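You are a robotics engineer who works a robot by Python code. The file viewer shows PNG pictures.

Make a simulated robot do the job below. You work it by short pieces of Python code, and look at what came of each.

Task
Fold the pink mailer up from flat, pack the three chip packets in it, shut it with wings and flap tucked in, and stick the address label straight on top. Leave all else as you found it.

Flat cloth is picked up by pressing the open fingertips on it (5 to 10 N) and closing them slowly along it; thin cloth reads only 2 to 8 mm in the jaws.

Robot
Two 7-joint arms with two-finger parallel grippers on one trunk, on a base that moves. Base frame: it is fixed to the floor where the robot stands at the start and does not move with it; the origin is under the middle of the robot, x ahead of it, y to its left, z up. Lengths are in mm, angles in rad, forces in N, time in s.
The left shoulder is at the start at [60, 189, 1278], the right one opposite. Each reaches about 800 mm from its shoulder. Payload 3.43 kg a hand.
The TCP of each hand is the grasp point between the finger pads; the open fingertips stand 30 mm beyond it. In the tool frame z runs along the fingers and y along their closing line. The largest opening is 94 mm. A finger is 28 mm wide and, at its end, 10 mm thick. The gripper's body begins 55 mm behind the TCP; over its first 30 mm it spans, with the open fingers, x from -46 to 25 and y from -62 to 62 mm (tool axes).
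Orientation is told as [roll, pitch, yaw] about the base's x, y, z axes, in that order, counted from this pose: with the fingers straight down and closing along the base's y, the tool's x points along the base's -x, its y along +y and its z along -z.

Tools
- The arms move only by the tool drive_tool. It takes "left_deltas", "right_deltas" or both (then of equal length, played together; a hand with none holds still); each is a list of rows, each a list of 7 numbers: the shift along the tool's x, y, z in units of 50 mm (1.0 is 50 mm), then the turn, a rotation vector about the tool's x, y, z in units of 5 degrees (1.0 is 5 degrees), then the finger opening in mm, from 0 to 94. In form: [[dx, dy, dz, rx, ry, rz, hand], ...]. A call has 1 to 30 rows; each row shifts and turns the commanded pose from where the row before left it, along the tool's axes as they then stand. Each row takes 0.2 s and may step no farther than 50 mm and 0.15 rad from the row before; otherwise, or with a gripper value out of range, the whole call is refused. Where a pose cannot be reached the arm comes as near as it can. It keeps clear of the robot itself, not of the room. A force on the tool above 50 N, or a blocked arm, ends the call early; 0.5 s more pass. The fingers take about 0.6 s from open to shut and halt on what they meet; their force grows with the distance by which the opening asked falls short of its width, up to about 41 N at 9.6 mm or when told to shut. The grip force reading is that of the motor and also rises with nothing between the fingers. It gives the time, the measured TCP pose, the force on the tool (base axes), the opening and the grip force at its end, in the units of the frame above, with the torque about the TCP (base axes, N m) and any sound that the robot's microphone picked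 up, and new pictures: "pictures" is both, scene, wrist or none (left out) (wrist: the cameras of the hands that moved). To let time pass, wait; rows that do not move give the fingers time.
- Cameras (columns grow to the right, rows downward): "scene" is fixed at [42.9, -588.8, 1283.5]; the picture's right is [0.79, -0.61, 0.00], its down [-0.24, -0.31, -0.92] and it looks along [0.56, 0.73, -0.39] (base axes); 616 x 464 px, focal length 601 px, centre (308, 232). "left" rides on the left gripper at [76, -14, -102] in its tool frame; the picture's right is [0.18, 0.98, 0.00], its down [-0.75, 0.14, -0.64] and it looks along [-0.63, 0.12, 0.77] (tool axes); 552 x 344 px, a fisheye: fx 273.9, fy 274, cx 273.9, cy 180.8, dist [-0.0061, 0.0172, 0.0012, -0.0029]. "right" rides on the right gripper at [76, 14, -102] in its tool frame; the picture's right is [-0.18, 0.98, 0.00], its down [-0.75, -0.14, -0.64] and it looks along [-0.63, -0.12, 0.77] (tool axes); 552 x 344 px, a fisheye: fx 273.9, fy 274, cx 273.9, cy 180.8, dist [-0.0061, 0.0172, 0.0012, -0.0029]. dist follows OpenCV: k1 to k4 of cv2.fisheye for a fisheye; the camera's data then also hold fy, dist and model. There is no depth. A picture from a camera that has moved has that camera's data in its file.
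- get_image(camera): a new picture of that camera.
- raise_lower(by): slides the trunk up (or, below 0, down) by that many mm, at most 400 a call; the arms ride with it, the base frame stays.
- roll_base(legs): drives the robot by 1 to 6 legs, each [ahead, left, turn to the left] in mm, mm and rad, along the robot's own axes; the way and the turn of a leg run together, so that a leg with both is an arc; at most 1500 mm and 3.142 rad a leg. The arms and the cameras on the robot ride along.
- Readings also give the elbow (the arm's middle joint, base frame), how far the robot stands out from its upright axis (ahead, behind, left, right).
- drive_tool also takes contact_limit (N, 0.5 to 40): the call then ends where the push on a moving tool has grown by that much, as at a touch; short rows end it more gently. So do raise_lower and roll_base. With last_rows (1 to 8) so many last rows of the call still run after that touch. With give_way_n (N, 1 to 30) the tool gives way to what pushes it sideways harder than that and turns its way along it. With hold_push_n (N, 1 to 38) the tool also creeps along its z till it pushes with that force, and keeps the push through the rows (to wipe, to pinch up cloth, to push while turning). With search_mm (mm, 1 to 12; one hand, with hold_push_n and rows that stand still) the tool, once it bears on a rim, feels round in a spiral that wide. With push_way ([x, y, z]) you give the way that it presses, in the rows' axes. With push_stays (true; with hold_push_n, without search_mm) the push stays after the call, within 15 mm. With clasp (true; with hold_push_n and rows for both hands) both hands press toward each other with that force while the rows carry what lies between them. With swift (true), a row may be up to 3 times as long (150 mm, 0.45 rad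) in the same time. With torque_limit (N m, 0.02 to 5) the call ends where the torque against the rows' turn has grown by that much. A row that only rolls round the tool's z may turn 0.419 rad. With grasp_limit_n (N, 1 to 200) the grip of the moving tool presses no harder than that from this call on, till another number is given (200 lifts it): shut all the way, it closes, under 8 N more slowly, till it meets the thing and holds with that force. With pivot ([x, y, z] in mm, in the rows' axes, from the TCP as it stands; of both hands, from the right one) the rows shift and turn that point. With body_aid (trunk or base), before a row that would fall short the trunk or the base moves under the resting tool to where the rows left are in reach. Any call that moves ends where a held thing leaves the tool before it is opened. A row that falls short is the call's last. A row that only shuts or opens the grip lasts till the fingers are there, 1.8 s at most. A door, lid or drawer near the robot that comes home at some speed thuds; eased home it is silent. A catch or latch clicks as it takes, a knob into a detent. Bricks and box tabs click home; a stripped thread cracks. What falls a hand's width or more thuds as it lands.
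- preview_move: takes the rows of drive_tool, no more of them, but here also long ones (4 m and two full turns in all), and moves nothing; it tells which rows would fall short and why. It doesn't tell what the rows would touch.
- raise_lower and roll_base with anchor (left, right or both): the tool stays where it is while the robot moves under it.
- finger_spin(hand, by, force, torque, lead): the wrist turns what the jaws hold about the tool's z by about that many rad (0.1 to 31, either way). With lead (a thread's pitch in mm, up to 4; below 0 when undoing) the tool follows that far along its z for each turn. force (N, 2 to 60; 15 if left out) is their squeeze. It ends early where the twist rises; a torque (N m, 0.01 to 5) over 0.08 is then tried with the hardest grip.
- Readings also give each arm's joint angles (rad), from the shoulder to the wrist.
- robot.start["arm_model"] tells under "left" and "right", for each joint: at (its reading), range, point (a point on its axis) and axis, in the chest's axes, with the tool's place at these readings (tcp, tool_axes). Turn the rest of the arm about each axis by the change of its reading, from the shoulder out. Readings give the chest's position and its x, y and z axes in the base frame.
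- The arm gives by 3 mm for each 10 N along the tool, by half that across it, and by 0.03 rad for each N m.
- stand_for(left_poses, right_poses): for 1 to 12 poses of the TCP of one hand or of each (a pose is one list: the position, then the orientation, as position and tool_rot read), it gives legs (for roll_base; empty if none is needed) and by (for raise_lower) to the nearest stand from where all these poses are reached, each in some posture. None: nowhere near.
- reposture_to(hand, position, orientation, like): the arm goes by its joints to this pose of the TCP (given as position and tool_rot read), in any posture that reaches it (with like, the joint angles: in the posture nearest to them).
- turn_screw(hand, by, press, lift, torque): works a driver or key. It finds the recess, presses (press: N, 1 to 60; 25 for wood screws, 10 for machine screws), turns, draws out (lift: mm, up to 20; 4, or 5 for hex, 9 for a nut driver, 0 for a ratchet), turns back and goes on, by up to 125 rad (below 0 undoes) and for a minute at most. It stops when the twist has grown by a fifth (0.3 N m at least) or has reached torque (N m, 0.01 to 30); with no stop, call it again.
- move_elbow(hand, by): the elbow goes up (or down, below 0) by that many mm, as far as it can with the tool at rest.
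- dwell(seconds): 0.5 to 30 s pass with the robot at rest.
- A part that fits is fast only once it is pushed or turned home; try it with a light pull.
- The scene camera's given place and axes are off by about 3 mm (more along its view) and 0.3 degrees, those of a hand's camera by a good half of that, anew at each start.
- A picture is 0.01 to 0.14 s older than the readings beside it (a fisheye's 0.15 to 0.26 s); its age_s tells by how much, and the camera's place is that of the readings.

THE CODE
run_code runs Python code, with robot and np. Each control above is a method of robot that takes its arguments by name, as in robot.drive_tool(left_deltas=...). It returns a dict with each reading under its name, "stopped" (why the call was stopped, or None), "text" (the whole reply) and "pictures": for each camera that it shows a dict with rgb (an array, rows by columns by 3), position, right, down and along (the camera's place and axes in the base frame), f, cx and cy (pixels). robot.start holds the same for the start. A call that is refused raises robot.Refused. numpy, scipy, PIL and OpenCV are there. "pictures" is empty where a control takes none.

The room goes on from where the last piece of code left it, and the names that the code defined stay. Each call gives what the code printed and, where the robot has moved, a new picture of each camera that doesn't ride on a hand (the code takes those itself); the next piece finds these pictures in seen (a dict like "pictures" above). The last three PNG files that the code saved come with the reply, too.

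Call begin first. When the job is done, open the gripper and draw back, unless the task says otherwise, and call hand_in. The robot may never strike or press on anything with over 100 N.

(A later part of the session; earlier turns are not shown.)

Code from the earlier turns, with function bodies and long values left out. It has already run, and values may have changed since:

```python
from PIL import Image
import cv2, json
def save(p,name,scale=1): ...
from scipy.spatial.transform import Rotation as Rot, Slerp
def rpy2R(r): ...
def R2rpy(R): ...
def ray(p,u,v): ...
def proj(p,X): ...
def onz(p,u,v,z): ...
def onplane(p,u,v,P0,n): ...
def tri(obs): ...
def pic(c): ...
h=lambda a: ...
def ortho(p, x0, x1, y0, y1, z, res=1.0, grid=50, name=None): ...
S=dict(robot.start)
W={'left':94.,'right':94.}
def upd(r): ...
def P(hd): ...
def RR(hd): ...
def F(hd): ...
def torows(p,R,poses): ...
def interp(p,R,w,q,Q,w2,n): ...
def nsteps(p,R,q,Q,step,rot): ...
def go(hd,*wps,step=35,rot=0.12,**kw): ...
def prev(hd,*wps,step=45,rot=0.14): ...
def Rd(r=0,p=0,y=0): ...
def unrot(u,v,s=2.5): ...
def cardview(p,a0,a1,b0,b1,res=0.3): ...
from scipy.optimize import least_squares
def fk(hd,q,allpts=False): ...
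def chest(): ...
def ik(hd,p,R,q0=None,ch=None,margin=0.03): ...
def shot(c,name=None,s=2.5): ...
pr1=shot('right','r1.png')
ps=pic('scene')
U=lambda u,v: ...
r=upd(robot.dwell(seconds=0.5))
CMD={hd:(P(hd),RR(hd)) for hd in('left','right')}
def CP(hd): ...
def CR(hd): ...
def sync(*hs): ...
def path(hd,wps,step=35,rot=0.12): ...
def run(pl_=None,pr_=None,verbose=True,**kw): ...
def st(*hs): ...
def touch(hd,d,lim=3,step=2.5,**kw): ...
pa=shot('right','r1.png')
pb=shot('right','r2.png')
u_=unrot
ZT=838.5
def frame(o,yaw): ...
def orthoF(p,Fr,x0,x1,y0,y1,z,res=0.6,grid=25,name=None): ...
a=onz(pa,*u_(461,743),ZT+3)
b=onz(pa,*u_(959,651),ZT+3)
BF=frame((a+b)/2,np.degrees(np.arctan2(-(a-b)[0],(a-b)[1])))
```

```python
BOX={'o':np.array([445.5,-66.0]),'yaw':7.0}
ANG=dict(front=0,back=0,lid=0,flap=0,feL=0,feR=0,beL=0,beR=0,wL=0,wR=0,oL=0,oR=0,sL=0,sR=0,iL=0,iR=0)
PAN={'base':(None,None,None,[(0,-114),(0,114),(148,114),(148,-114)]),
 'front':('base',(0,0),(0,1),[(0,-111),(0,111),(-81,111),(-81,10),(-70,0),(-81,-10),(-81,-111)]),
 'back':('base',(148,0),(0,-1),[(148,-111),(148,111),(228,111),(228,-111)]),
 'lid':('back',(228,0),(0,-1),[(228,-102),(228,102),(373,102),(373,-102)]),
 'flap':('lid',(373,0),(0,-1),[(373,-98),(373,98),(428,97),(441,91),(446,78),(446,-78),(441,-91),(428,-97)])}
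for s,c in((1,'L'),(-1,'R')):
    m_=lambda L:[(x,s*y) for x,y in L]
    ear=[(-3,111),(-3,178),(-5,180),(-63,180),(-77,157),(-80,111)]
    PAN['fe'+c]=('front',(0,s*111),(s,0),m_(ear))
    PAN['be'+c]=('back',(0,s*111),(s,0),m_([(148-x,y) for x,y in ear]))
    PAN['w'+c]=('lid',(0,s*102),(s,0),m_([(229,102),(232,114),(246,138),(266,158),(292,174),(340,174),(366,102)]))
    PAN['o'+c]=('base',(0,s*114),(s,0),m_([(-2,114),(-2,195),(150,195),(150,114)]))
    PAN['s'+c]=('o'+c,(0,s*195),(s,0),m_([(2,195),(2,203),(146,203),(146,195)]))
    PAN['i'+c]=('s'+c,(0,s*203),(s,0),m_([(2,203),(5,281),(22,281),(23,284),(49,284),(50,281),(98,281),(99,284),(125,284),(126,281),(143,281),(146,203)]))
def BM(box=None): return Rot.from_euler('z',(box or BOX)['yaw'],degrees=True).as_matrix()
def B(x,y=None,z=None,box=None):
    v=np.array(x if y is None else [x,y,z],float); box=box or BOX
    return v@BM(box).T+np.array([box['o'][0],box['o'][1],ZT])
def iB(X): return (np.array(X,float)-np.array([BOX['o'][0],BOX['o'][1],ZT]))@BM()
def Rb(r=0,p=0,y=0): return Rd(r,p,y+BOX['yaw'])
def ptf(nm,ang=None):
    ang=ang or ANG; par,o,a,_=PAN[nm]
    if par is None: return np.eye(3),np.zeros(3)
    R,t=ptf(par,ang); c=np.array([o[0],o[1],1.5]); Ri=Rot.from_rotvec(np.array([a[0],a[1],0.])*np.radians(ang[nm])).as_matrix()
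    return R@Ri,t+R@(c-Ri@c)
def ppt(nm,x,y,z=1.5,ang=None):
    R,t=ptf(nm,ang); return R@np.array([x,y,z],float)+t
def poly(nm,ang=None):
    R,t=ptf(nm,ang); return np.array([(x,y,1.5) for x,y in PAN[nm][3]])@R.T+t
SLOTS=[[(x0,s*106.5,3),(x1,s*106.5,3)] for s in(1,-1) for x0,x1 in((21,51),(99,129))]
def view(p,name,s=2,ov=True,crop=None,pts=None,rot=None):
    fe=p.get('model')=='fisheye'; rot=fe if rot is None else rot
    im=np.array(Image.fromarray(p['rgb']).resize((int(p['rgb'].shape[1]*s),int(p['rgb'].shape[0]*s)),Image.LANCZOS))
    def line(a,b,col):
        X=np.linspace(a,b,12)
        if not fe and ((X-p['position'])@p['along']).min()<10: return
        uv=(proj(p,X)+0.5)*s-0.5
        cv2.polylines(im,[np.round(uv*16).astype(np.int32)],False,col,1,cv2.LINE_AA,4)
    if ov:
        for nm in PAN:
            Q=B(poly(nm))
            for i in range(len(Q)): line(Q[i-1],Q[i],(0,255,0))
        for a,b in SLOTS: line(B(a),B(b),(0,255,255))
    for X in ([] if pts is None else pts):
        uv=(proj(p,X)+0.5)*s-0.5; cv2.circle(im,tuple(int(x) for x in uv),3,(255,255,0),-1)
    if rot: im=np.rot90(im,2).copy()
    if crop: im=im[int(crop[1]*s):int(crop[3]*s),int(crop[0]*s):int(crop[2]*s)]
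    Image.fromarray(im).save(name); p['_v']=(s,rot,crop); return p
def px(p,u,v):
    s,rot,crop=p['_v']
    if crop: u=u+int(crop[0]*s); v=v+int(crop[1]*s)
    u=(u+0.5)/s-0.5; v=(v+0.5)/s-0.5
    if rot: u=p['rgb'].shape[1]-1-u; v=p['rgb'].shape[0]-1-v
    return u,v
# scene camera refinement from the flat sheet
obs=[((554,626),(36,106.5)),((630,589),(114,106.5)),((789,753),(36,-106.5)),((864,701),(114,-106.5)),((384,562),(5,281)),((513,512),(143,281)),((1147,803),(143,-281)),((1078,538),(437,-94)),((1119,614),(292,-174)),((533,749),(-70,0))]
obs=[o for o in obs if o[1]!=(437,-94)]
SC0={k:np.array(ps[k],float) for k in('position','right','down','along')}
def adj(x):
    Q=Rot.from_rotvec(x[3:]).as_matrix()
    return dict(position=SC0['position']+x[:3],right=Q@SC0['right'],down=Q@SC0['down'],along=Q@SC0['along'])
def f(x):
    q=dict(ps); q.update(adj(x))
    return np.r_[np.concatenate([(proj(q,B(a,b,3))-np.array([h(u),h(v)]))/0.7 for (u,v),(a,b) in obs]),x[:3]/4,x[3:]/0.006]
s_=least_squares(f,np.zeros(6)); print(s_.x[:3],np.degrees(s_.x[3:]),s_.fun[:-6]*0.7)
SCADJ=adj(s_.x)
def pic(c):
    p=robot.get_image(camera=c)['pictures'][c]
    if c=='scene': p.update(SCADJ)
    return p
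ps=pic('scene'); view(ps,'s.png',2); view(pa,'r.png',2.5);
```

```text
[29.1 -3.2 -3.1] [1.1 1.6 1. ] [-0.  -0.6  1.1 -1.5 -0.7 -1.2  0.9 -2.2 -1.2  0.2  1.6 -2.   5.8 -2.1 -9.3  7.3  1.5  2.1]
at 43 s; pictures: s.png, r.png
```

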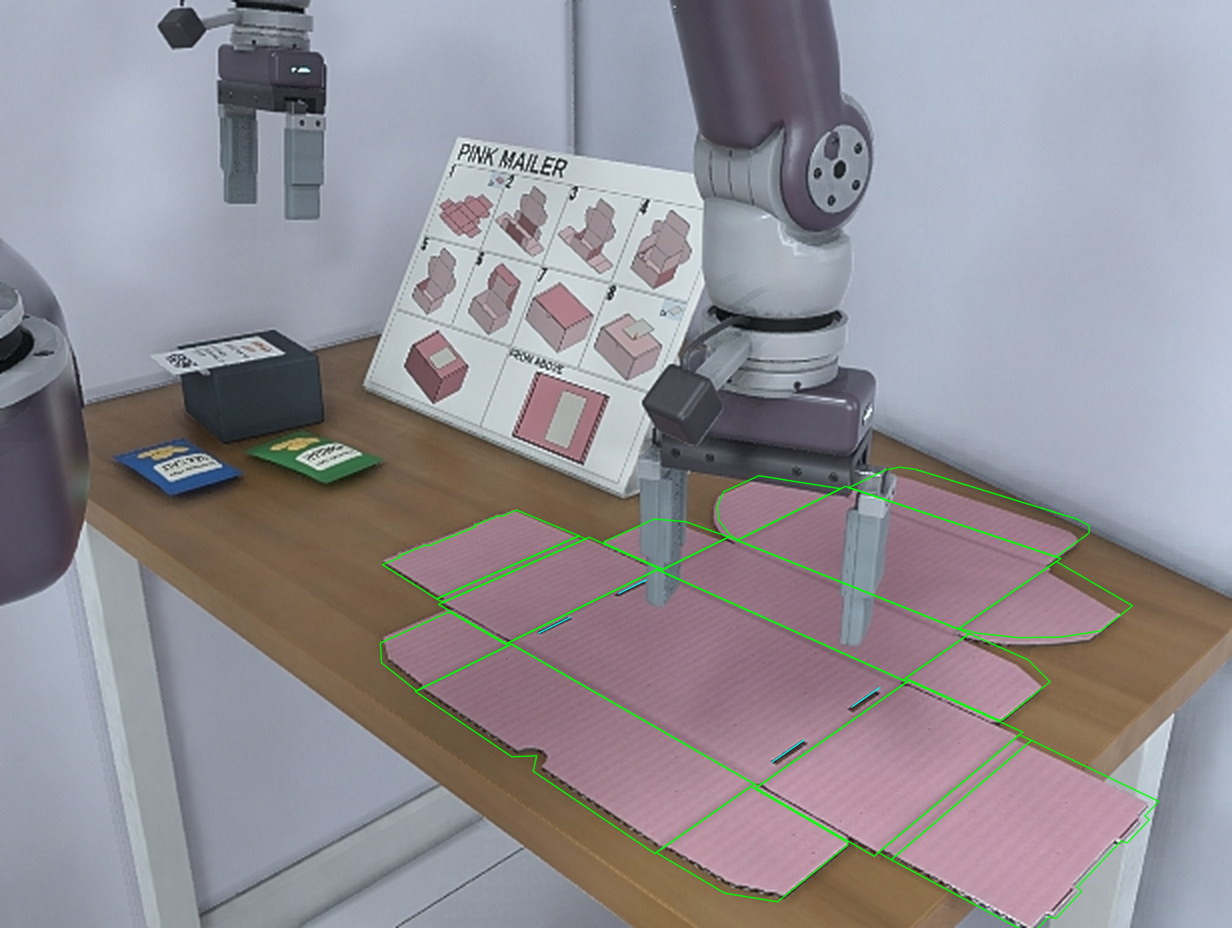

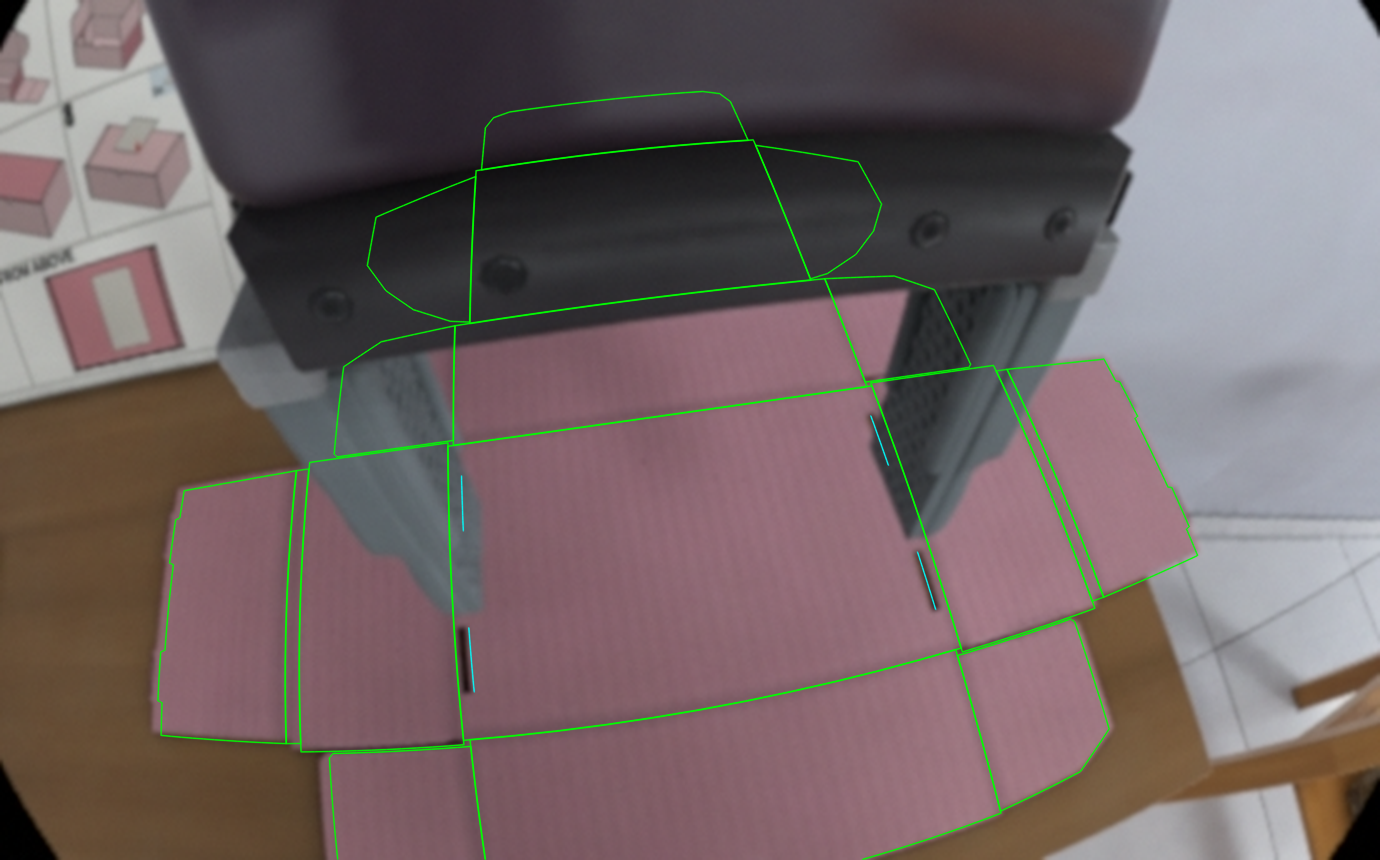

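```python
BOX['o']=np.array([445.3,-65.0])
obs=[((554,626),(36,106.5)),((630,589),(114,106.5)),((789,753),(36,-106.5)),((864,701),(114,-106.5)),((384,562),(5,281)),((513,512),(143,281)),((1147,803),(143,-281)),((1119,614),(340,-174)),((533,749),(-70,0))]
s_=least_squares(f,np.zeros(6)); print(s_.x[:3],np.degrees(s_.x[3:]),s_.fun[:-6]*0.7)
SCADJ=adj(s_.x)
def boxpts(x0,x1,y0,y1,z0,z1,d=6):
    g=lambda a,b:np.linspace(a,b,max(2,int(abs(b-a)/d)+1))
    X,Y,Z=np.meshgrid(g(x0,x1),g(y0,y1),g(z0,z1),indexing='ij')
    m=np.zeros(X.shape,bool); m[[0,-1]]=1; m[:,[0,-1]]=1; m[:,:,[0,-1]]=1
    return np.stack([X[m],Y[m],Z[m]],-1)
def cyl(r,z0,z1):
    return np.array([(r*np.cos(a),r*np.sin(a),z) for z in np.arange(z0,z1,8) for a in np.linspace(0,6.28,32)])
def gpts(hd,w):
    s=-1 if hd=='left' else 1; a=w/2
    return {'f+':np.r_[boxpts(-14,14,a,a+10,5,30,3),boxpts(-14,14,a,a+14,-55,5,4)],
            'f-':np.r_[boxpts(-14,14,-a-10,-a,5,30,3),boxpts(-14,14,-a-14,-a,-55,5,4)],
            'body':np.r_[boxpts(-46,25,-62,62,-85,-55),boxpts(-32,32,-58,58,-115,-85),cyl(44,-255,-115)],
            'cam':np.r_[boxpts(66,112,s*14-20,s*14+20,-132,-88),boxpts(40,100,s*10-8,s*10+8,-160,-120)]}
def pdist(X,nm,ang=None):
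    R,t=ptf(nm,ang); L=(X-t)@R; Q=np.array(PAN[nm][3],float)
    d2=np.full(len(L),1e9); ins=np.zeros(len(L),bool)
    for i in range(len(Q)):
        a,b=Q[i-1],Q[i]; ab=b-a; tt=np.clip((L[:,:2]-a)@ab/(ab@ab),0,1)
        d2=np.minimum(d2,((L[:,:2]-a-tt[:,None]*ab)**2).sum(1))
        if a[1]!=b[1]: ins^=((a[1]>L[:,1])!=(b[1]>L[:,1]))&(L[:,0]<a[0]+(L[:,1]-a[1])*ab[0]/ab[1])
    d2[ins]=0
    return np.sqrt(d2+(L[:,2]-1.5)**2).min()-1.5
TAB={'o':B(-109,-237,0),'M':BM()}   # front right corner of the table top
def tabdist(X):
    L=(X-TAB['o'])@TAB['M']; d=np.stack([-L[:,0],-L[:,1],np.maximum(L[:,2],-35-L[:,2])],-1)
    return (np.linalg.norm(np.maximum(d,0),axis=1)+np.minimum(d.max(1),0)).min()
def clear(hd,p,R,w,ang=None,thr=8):
    out=[]
    for k,G in gpts(hd,w).items():
        X=G@R.T+p; Xb=iB(X)
        d=tabdist(X)
        if d<thr: out.append(f'{k}/table {d:.0f}')
        for nm in PAN:
            d=pdist(Xb,nm,ang)
            if d<thr: out.append(f'{k}/{nm} {d:.0f}')
    return out
from scipy.spatial import cKDTree
def hands(a,b):
    A=np.concatenate(list(gpts('left',a[2]).values()))@a[1].T+a[0]; Bq=np.concatenate(list(gpts('right',b[2]).values()))@b[1].T+b[0]
    return round(float(cKDTree(A).query(Bq)[0].min()))
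def cur(hd): return (CP(hd),CR(hd),W[hd])
def at(X,R,loc=(0,0,30)): return np.array(X,float)-R@np.array(loc,float)
def ikpath(hd,poses,q=None,show=True):
    q=S[hd+'_joint angles'] if q is None else q; worst=0; Qs=[]
    for p,R,*_ in poses:
        q,e_=ik(hd,p,R,q); worst=max(worst,e_); Qs.append(q)
    if show: print(hd,'worst',round(worst,1),'last q',np.round(q,2).tolist())
    return worst,Qs
ps=pic('scene')
G=gpts('right',94); view(ps,'s.png',2,pts=(np.concatenate(list(G.values()))[::5]@RR('right').T+P('right')));
```

```text
[ 4.  -1.1 -1.8] [0.5 0.1 0.3] [-0.1 -0.2  0.1  0.2 -1.3 -0.7 -1.2 -0.2 -1.5 -0.2  0.3 -0.6  0.3  0.2  0.2  0.5  3.   0.7]
at 43 s; pictures: s.png
```

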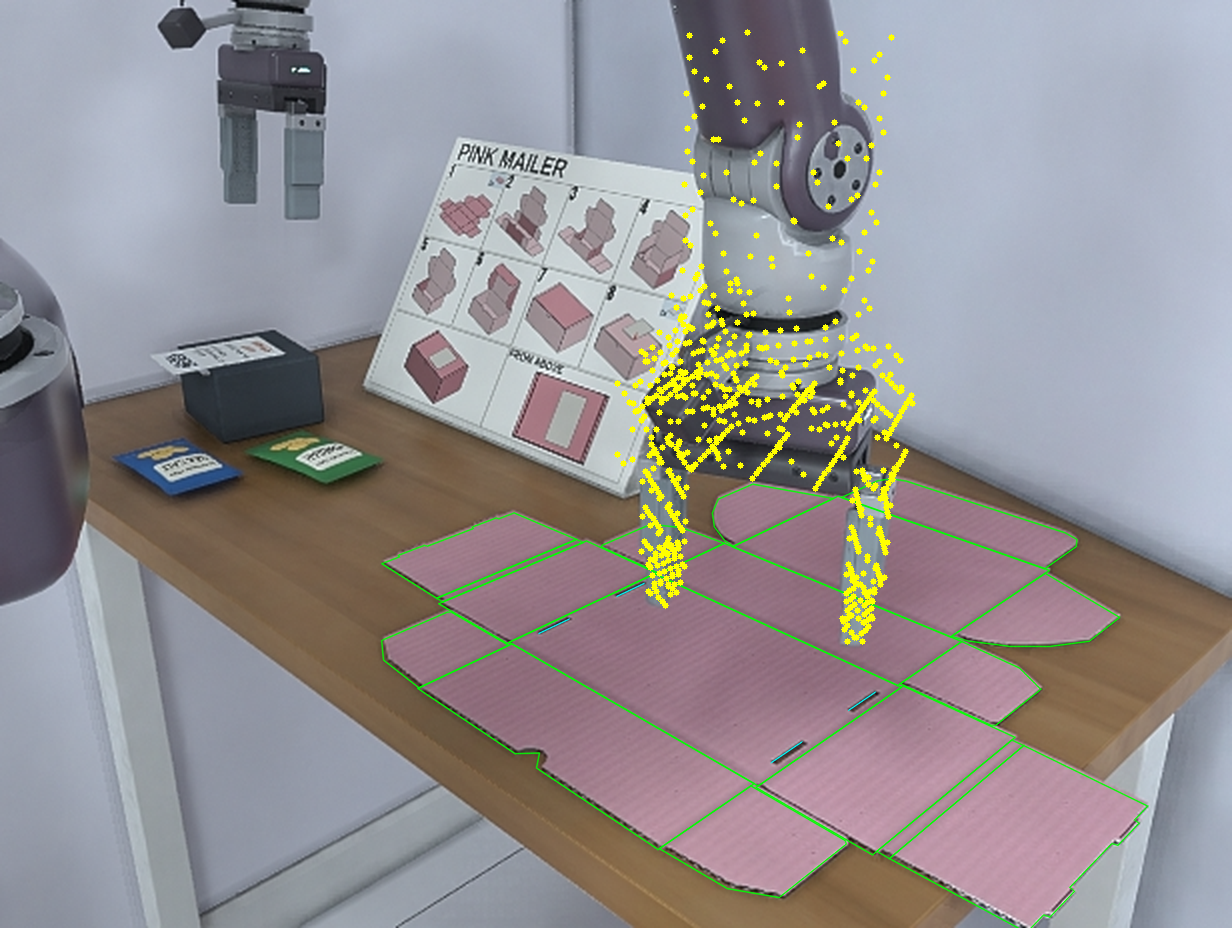

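```python
go('right',([340,-330,1000],Rb(0,0,20),0))
R=Rb(0,0,0)
go('left',([450,250,1050],R,94),(at(B(110,10,60),R),R),(at(B(110,10,14),R),R))
touch('left',[0,0,-20])
print(iB(P('left')))
r=go('left',(CP('left')+BM()@[0,0,0],None),(CP('left')+BM()@[-70,0,0],None),step=7,hold_push_n=6)
print(iB(P('left')))
BOX['o']=B(-70,0,0)[:2]
ps=pic('scene'); view(ps,'s.png',2); pl=pic('left'); view(pl,'l.png',2);
```

```text
right [ 336.7 -328.6  999.3] rpy [ 0.   0.2 26.9] F [0.  0.6 0. ] w 0.0 g 32.1 t 45.0 
left [552.  -42.7 882.6] rpy [ 0.1 -0.1  7. ] F [-0.1  0.  -0.3] w 94.2 g 0.1 t 49.8 
left [554.8 -40.5 873.8] rpy [-0.1 -0.1  7. ] F [ 0.1 -1.1  1.3] w 94.2 g 0.0 t 51.6 STOP:stopped in row 6 (left hand): the force on the tool changed by as much as was asked; the c
[111.7  11.   35.3]
left [485.2 -49.8 873.3] rpy [-0.1 -0.2  7. ] F [3.3 0.7 6.3] w 94.2 g 0.1 t 54.2 
[41.5 10.2 34.8]
at 54 s; pictures: scene, s.png, l.png
```

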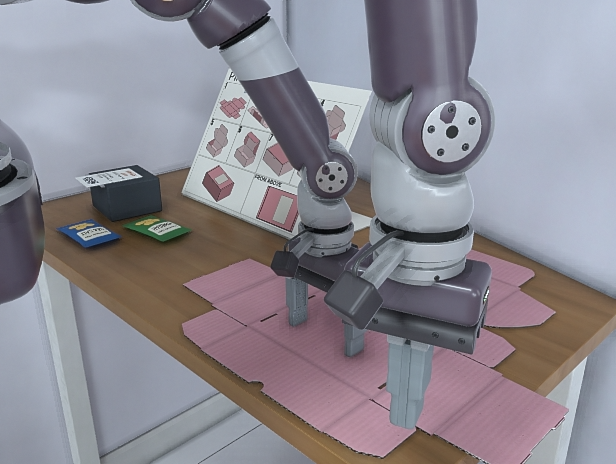

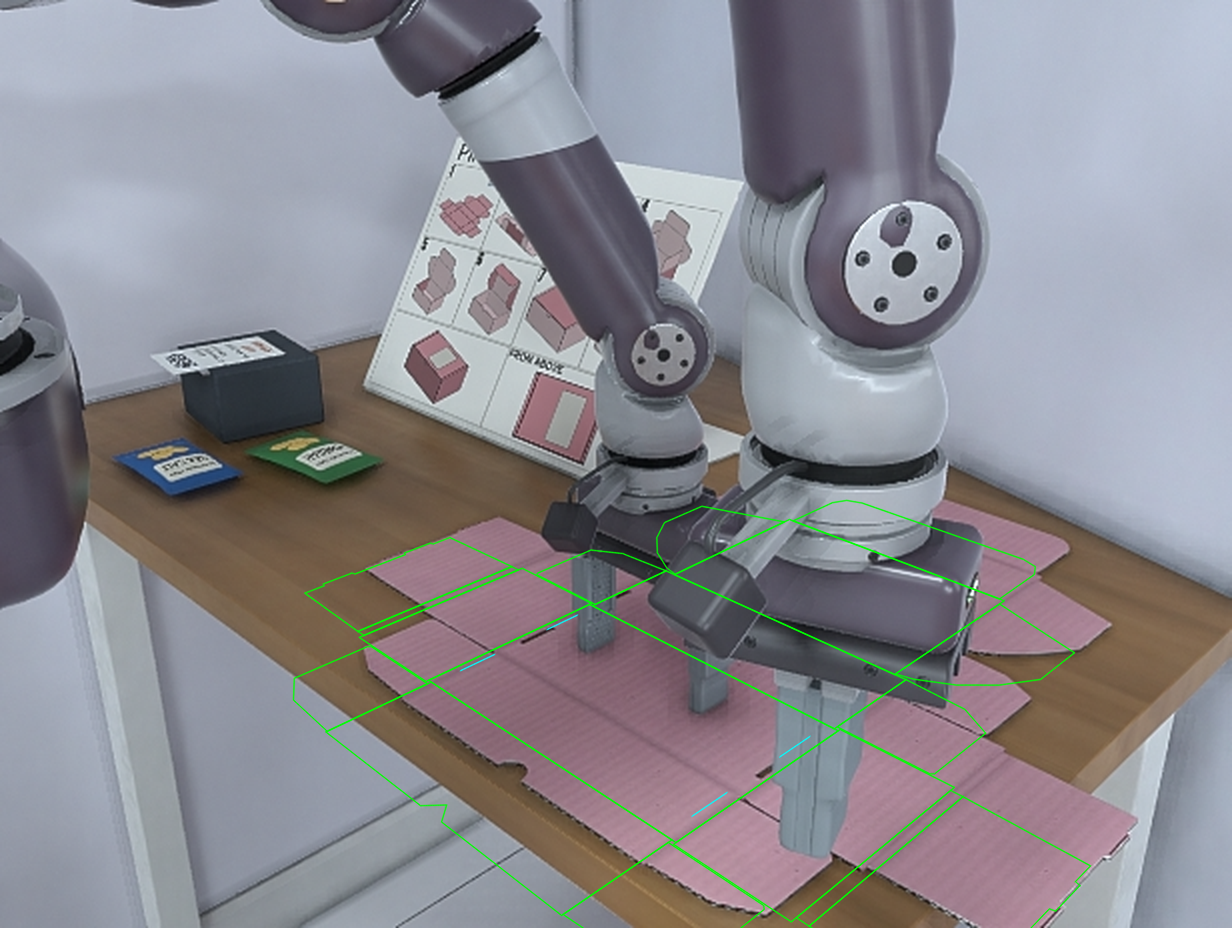

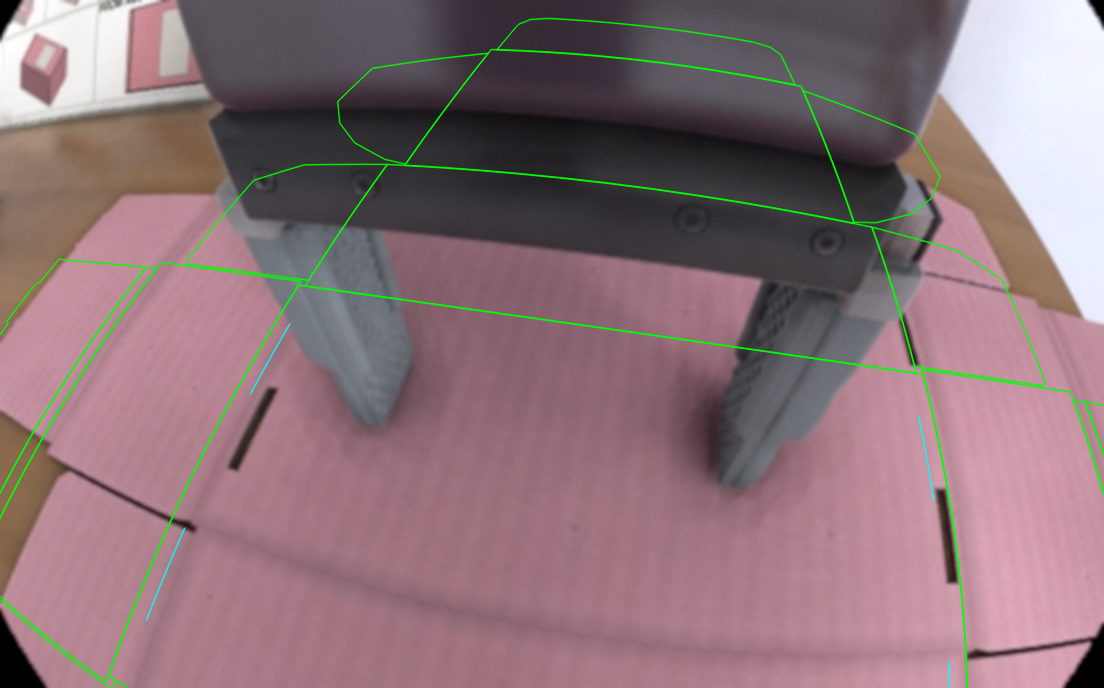

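```python
def fit(obs,free=('x','y','yaw'),apply=True):
    # obs: (pic,u,v,panel,x,y[,z]) in the pixels of the last view() of that picture
    o0=BOX['o'].copy(); y0=BOX['yaw']
    def setp(v):
        box={'o':o0.copy(),'yaw':y0}; ang=dict(ANG)
        for k,x in zip(free,v):
            if k=='x': box['o'][0]+=x
            elif k=='y': box['o'][1]+=x
            elif k=='yaw': box['yaw']+=x
            else: ang[k]+=x
        return box,ang
    def f(v):
        box,ang=setp(v); out=[]
        for o in obs:
            p=o[0]; X=B(ppt(o[3],o[4],o[5],o[6] if len(o)>6 else 1.5,ang),box=box)
            c,d=ray(p,*px(p,o[1],o[2])); w=X-c; out.append(w-d*(w@d))
        return np.r_[np.concatenate(out),0.002*v]
    s=least_squares(f,np.zeros(len(free))); box,ang=setp(s.x)
    print('fit',box['o'],round(box['yaw'],1),{k:round(float(ang[k]),1) for k in free if k in ang},'res',np.linalg.norm(s.fun[:-len(free)].reshape(-1,3),axis=1))
    if apply: BOX.update(box); ANG.update(ang)
fit([(pl,252,429,'base',36,106.5,3),(pl,946,535,'base',36,-106.5,3),(pl,194,527,'base',-2,111,3),(pl,968,654,'base',-2,-111,3)],apply=False)
fit([(pl,252,429,'base',36,106.5,3),(pl,946,535,'base',36,-106.5,3),(ps,538,636,'base',36,106.5,3),(ps,1137,820,'iR',143,-281,3),(ps,1111,625,'wR',340,-174,3),(ps,498,518,'iL',143,281,3)])
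print(iB(P('left')))
# left finger pads in the left camera
print((BM().T@(TAB['o']-B(0,0,0))))
```

```text
fit [429.4 -72.3] 7.0 {} res [2.2 2.  2.3 2.2]
fit [427.6 -71. ] 7.2 {} res [3.1 0.5 0.7 1.6 0.6 0.7]
[59.8 13.8 34.8]
[ -91.6 -232.9    0. ]
at 54 s; pictures: none, as the robot has not moved
```

```python
go('left',(CP('left')+[0,0,12],None))
R=Rb(0,0,0)
go('left',(at(B(125,0,12),R),R),step=20)
touch('left',[0,0,-15])
r=go('left',(None,None),(None,None),(None,None),hold_push_n=15,push_stays=True)
R=Rb(0,0,0)
tp=at(B(-85,-28,12),R,(-14,0,30))
print(hands(cur('left'),(tp,R,0)), ikpath('right',[(tp,R)])[0])
go('right',(tp+[0,0,60],R,0),(tp,R,0),step=25)
touch('right',[0,0,-18])
print(iB(P('right'))); st()
ps=pic('scene'); view(ps,'s.png',2,ov=False); pr=pic('right'); view(pr,'r.png',2.5,ov=False);
```

```text
left [483.3 -50.  881.6] rpy [ 0.1 -0.1  7. ] F [-0.6  0.5 -0.3] w 94.2 g 0.1 t 54.7 
left [551.1 -55.2 879.9] rpy [0.1 0.1 7. ] F [-0.2  0.3 -0.3] w 94.2 g 0.0 t 56.1 
left [550.1 -55.  872.4] rpy [-0.1 -0.1  7. ] F [-0.3  0.6  1.4] w 94.2 g 0.0 t 57.5 STOP:stopped in row 4 (left hand): the force on the tool changed by as much as was asked; the c
left [550.6 -55.5 872.3] rpy [-0.1 -0.1  6.9] F [-4.2  1.8 16.5] w 94.2 g 0.0 t 58.3 
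right worst 0.0 last q [-0.28, 0.81, 0.76, 1.65, 0.01, -0.08, 0.14]
65 0.005070310262908691
right [ 331.4 -110.6  879.1] rpy [-0.1  0.2  7.6] F [-0.2 -0.8 -0.4] w 0.0 g 31.9 t 62.0 
right [ 329.9 -110.8  869.9] rpy [0.1 0.1 7.6] F [0.8 0.5 1.2] w 0.0 g 31.9 t 63.8 STOP:stopped in row 7 (right hand): the force on the tool changed by as much as was asked; the 
[-101.9  -27.2   31.4]
left [550.1 -55.2 873.5] rpy [-0.1 -0.1  7. ] F [-2.9 -0.2 16.3] w 94.1 g 0.1 t 63.8 STOP:stopped in row 7 (right hand): the force on the tool changed by as much as was asked; the 
right [ 329.9 -110.8  869.9] rpy [0.1 0.1 7.6] F [0.8 0.5 1.2] w 0.0 g 31.9 t 63.8 STOP:stopped in row 7 (right hand): the force on the tool changed by as much as was asked; the
at 64 s; pictures: scene, s.png, r.png
```

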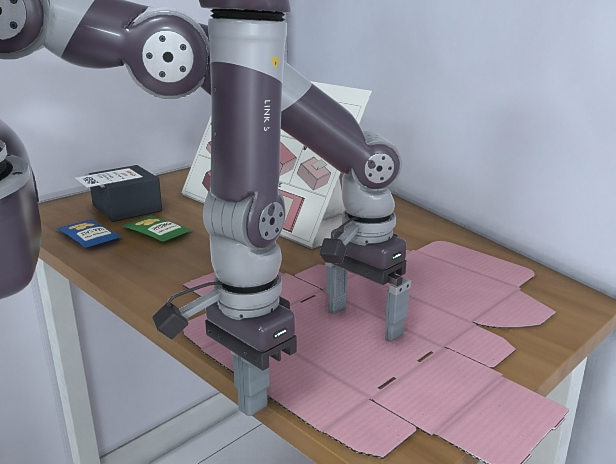

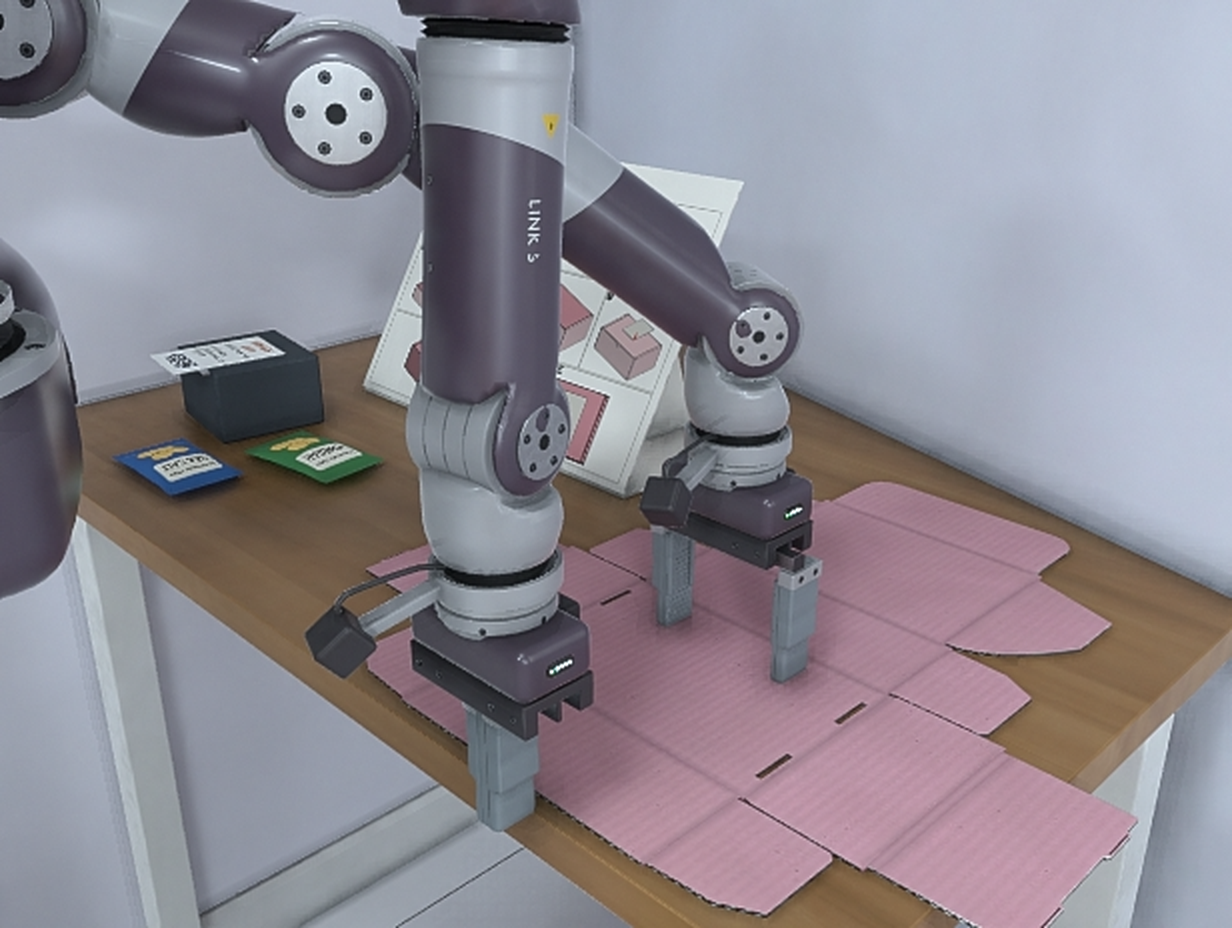

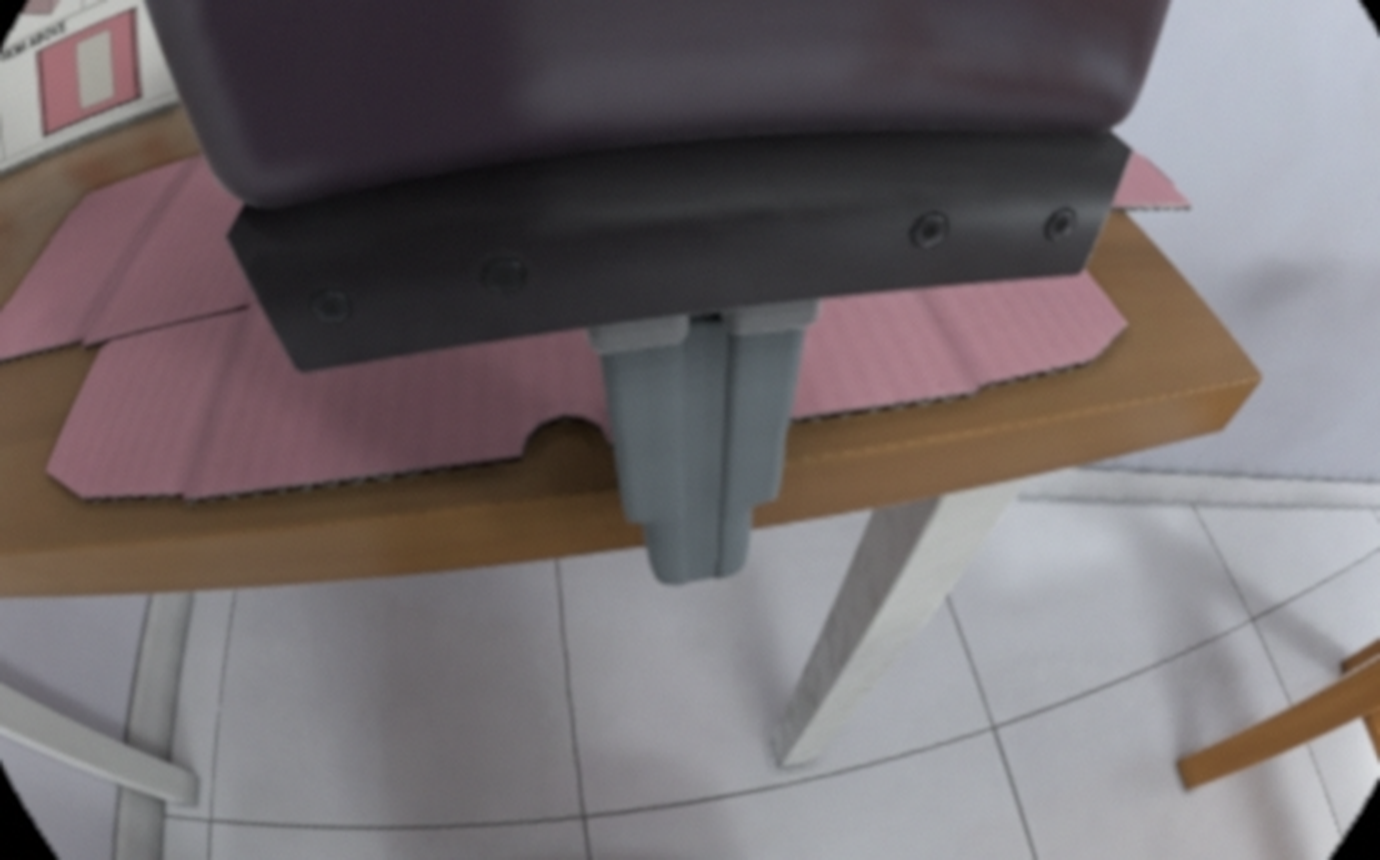

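```python
r=touch('right',BM()@[14,0,0],lim=5,step=1.5)
print(iB(P('right'))); st('left')
r=go('right',(None,None),(None,None),(None,None),hold_push_n=6,push_way=[-1,0,0])
print(iB(P('right')))
r=go('right',(CP('right')+BM()@[1.5,0,16],None),step=2,hold_push_n=6,push_way=[-1,0,0])
print(iB(P('right'))); st('left')
ps=pic('scene'); view(ps,'s.png',2,ov=True); pr=pic('right'); view(pr,'r.png',2.5,ov=False);
```

```text
right [ 341.  -109.8  870.4] rpy [-0.1  0.5  7.4] F [-2.7  0.4  0.7] w 0.0 g 31.6 t 66.0 
[-90.8 -27.6  31.9]
left [550.1 -55.2 873.5] rpy [-0.1 -0.1  7. ] F [-2.8 -0.1 14.5] w 94.1 g 0.2 t 66.0 
right [ 342.3 -110.9  870.2] rpy [-0.1  0.6  7.6] F [-4.8 -0.1  1.2] w 0.0 g 32.1 t 66.8 
[-89.6 -28.9  31.7]
right [ 353.6 -108.6  886.2] rpy [-0.1  0.2  7.6] F [-0.6  0.  -0.1] w 0.0 g 32.0 t 69.0 
[-78.1 -28.   47.7]
left [553.5 -56.  873.9] rpy [-0.1 -0.2  7.1] F [-1.1  1.3 14.1] w 94.1 g 0.0 t 69.0
at 69 s; pictures: scene, s.png, r.png
```

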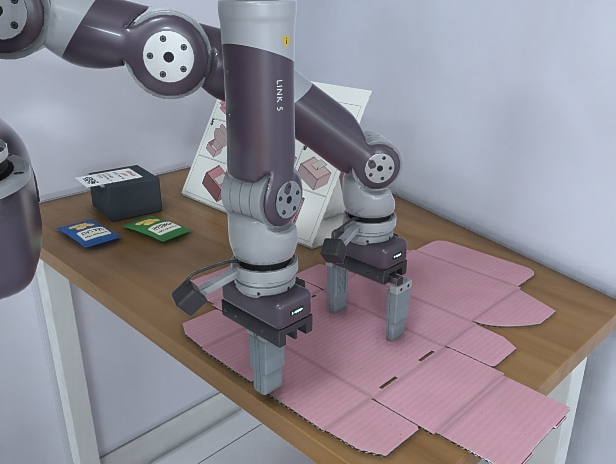

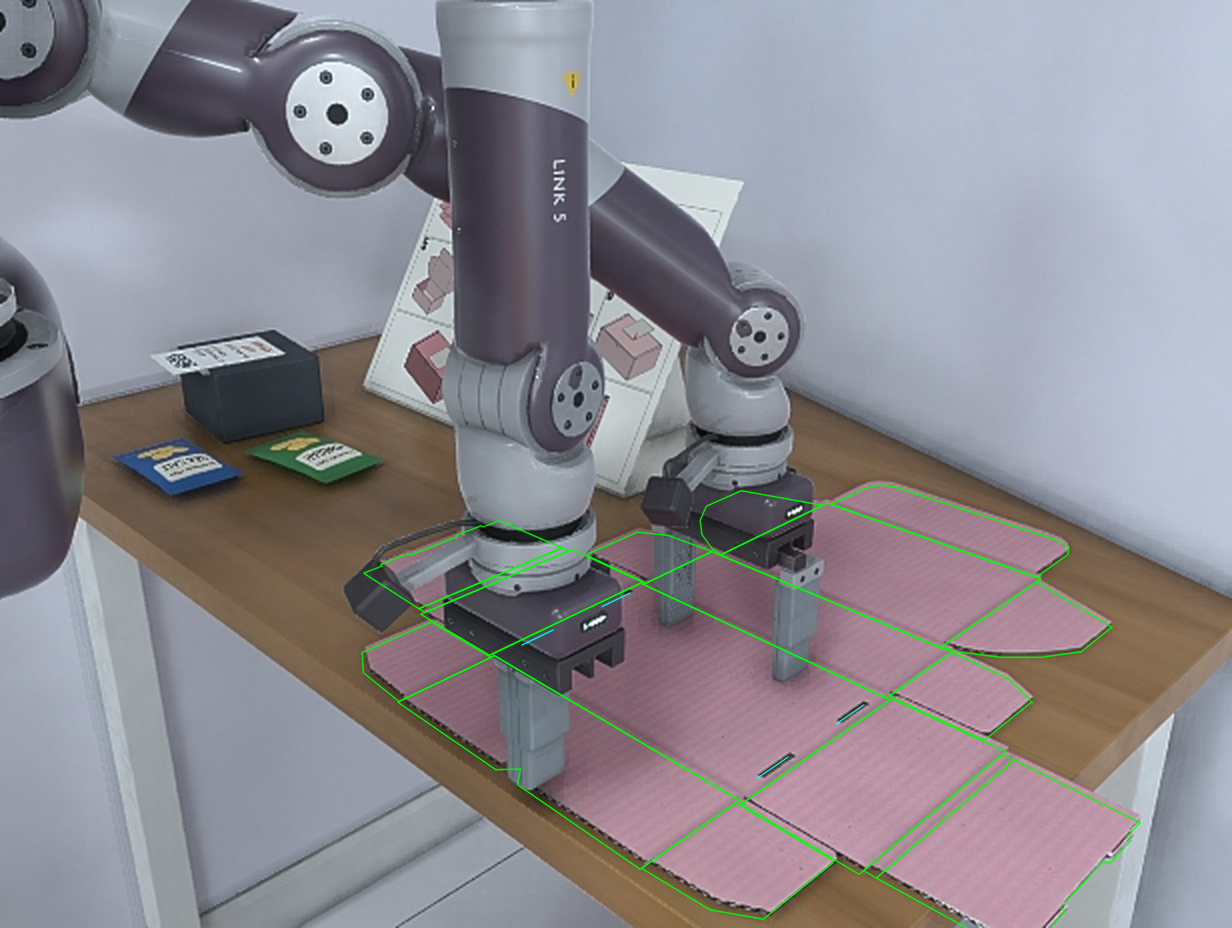

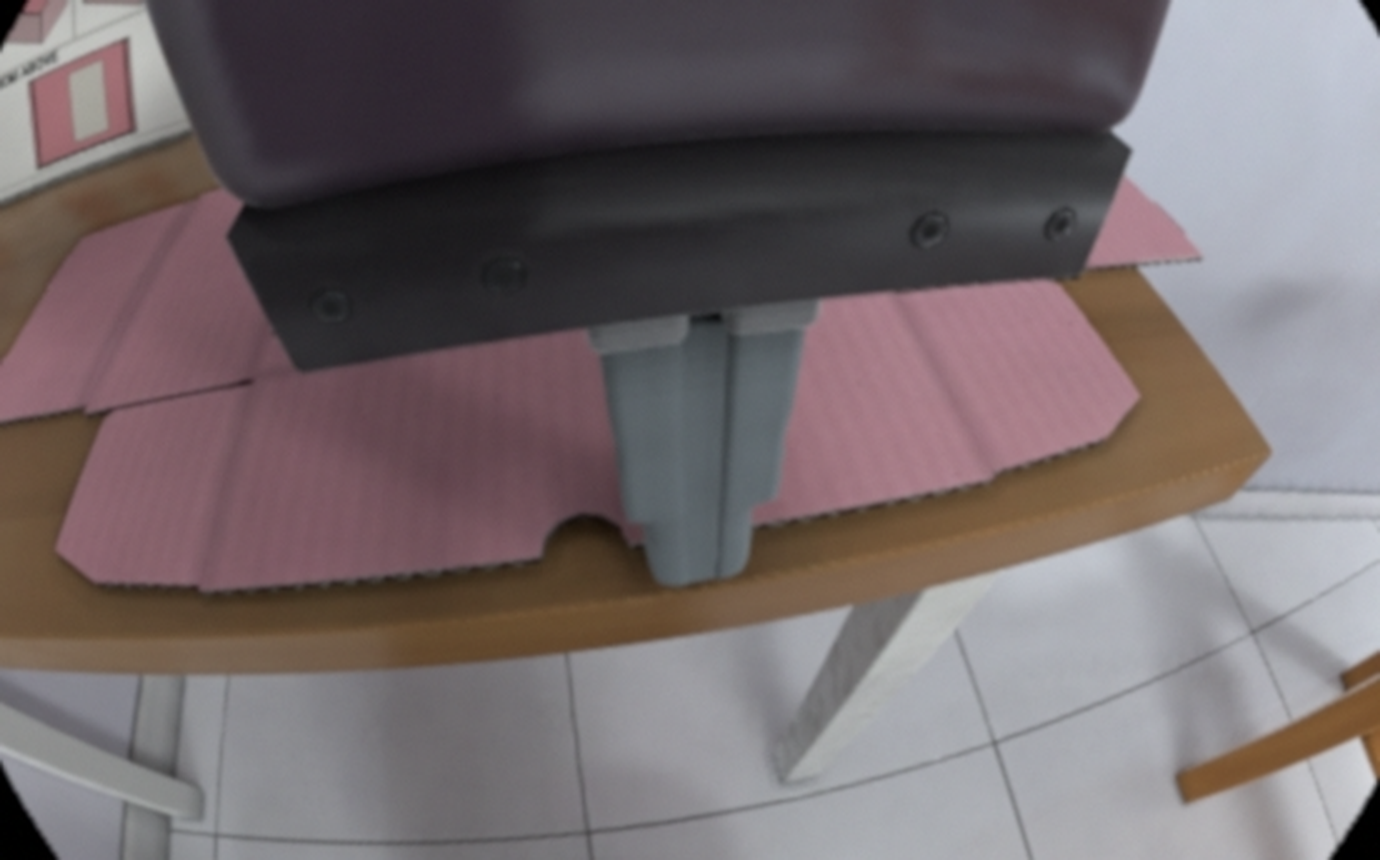

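```python
go('right',(CP('right')+[0,0,50],None))
go('left',(CP('left')+[0,0,40],None))
RL=Rb(0,0,0); RRt=Rb(0,-20,-10)
go('left',(at(B(150,215,60),RL),RL,0),(at(B(172,212,12),RL),RL,0),step=30)
touch('left',[0,0,-18]); print(iB(P('left')))
tp=at(B(175,-265,-10),RRt)
print(clear('right',tp,RRt,0)); ikpath('right',[(tp,RRt)])
go('right',(at(B(175,-265,50),RRt),RRt,0))
ps=pic('scene'); view(ps,'s.png',2,ov=True); pr=pic('right'); view(pr,'r.png',2);pl=pic('left'); view(pl,'l.png',2);
```

```text
right [ 354.9 -109.6  937.7] rpy [-0.1  0.1  7.6] F [0.4 0.  0.1] w 0.0 g 31.9 t 69.8 
left [550.6 -54.6 905.6] rpy [0.  0.2 7.1] F [0.5 0.1 0.3] w 94.2 g 0.0 t 70.7 
left [573.3 162.7 874.7] rpy [0.3 0.  7.5] F [-0.8  0.1  0.4] w 0.2 g 31.9 t 73.9 
left [570.2 162.1 870.3] rpy [0.3 0.1 7.3] F [-0.1  0.2  1.2] w 0.2 g 31.4 t 75.3 STOP:stopped in row 5 (left hand): the force on the tool changed by as much as was asked; the c
[170.8 213.3  31.8]
[]
right worst 0.0 last q [0.24, 1.5, 0.23, 0.72, 0.19, 0.35, -0.35]
right [ 624.4 -313.2  916.8] rpy [  0.  -19.5  -2.6] F [ 0.5  0.2 -0.4] w 0.0 g 31.4 t 77.8
at 78 s; pictures: scene, s.png, r.png, l.png
```

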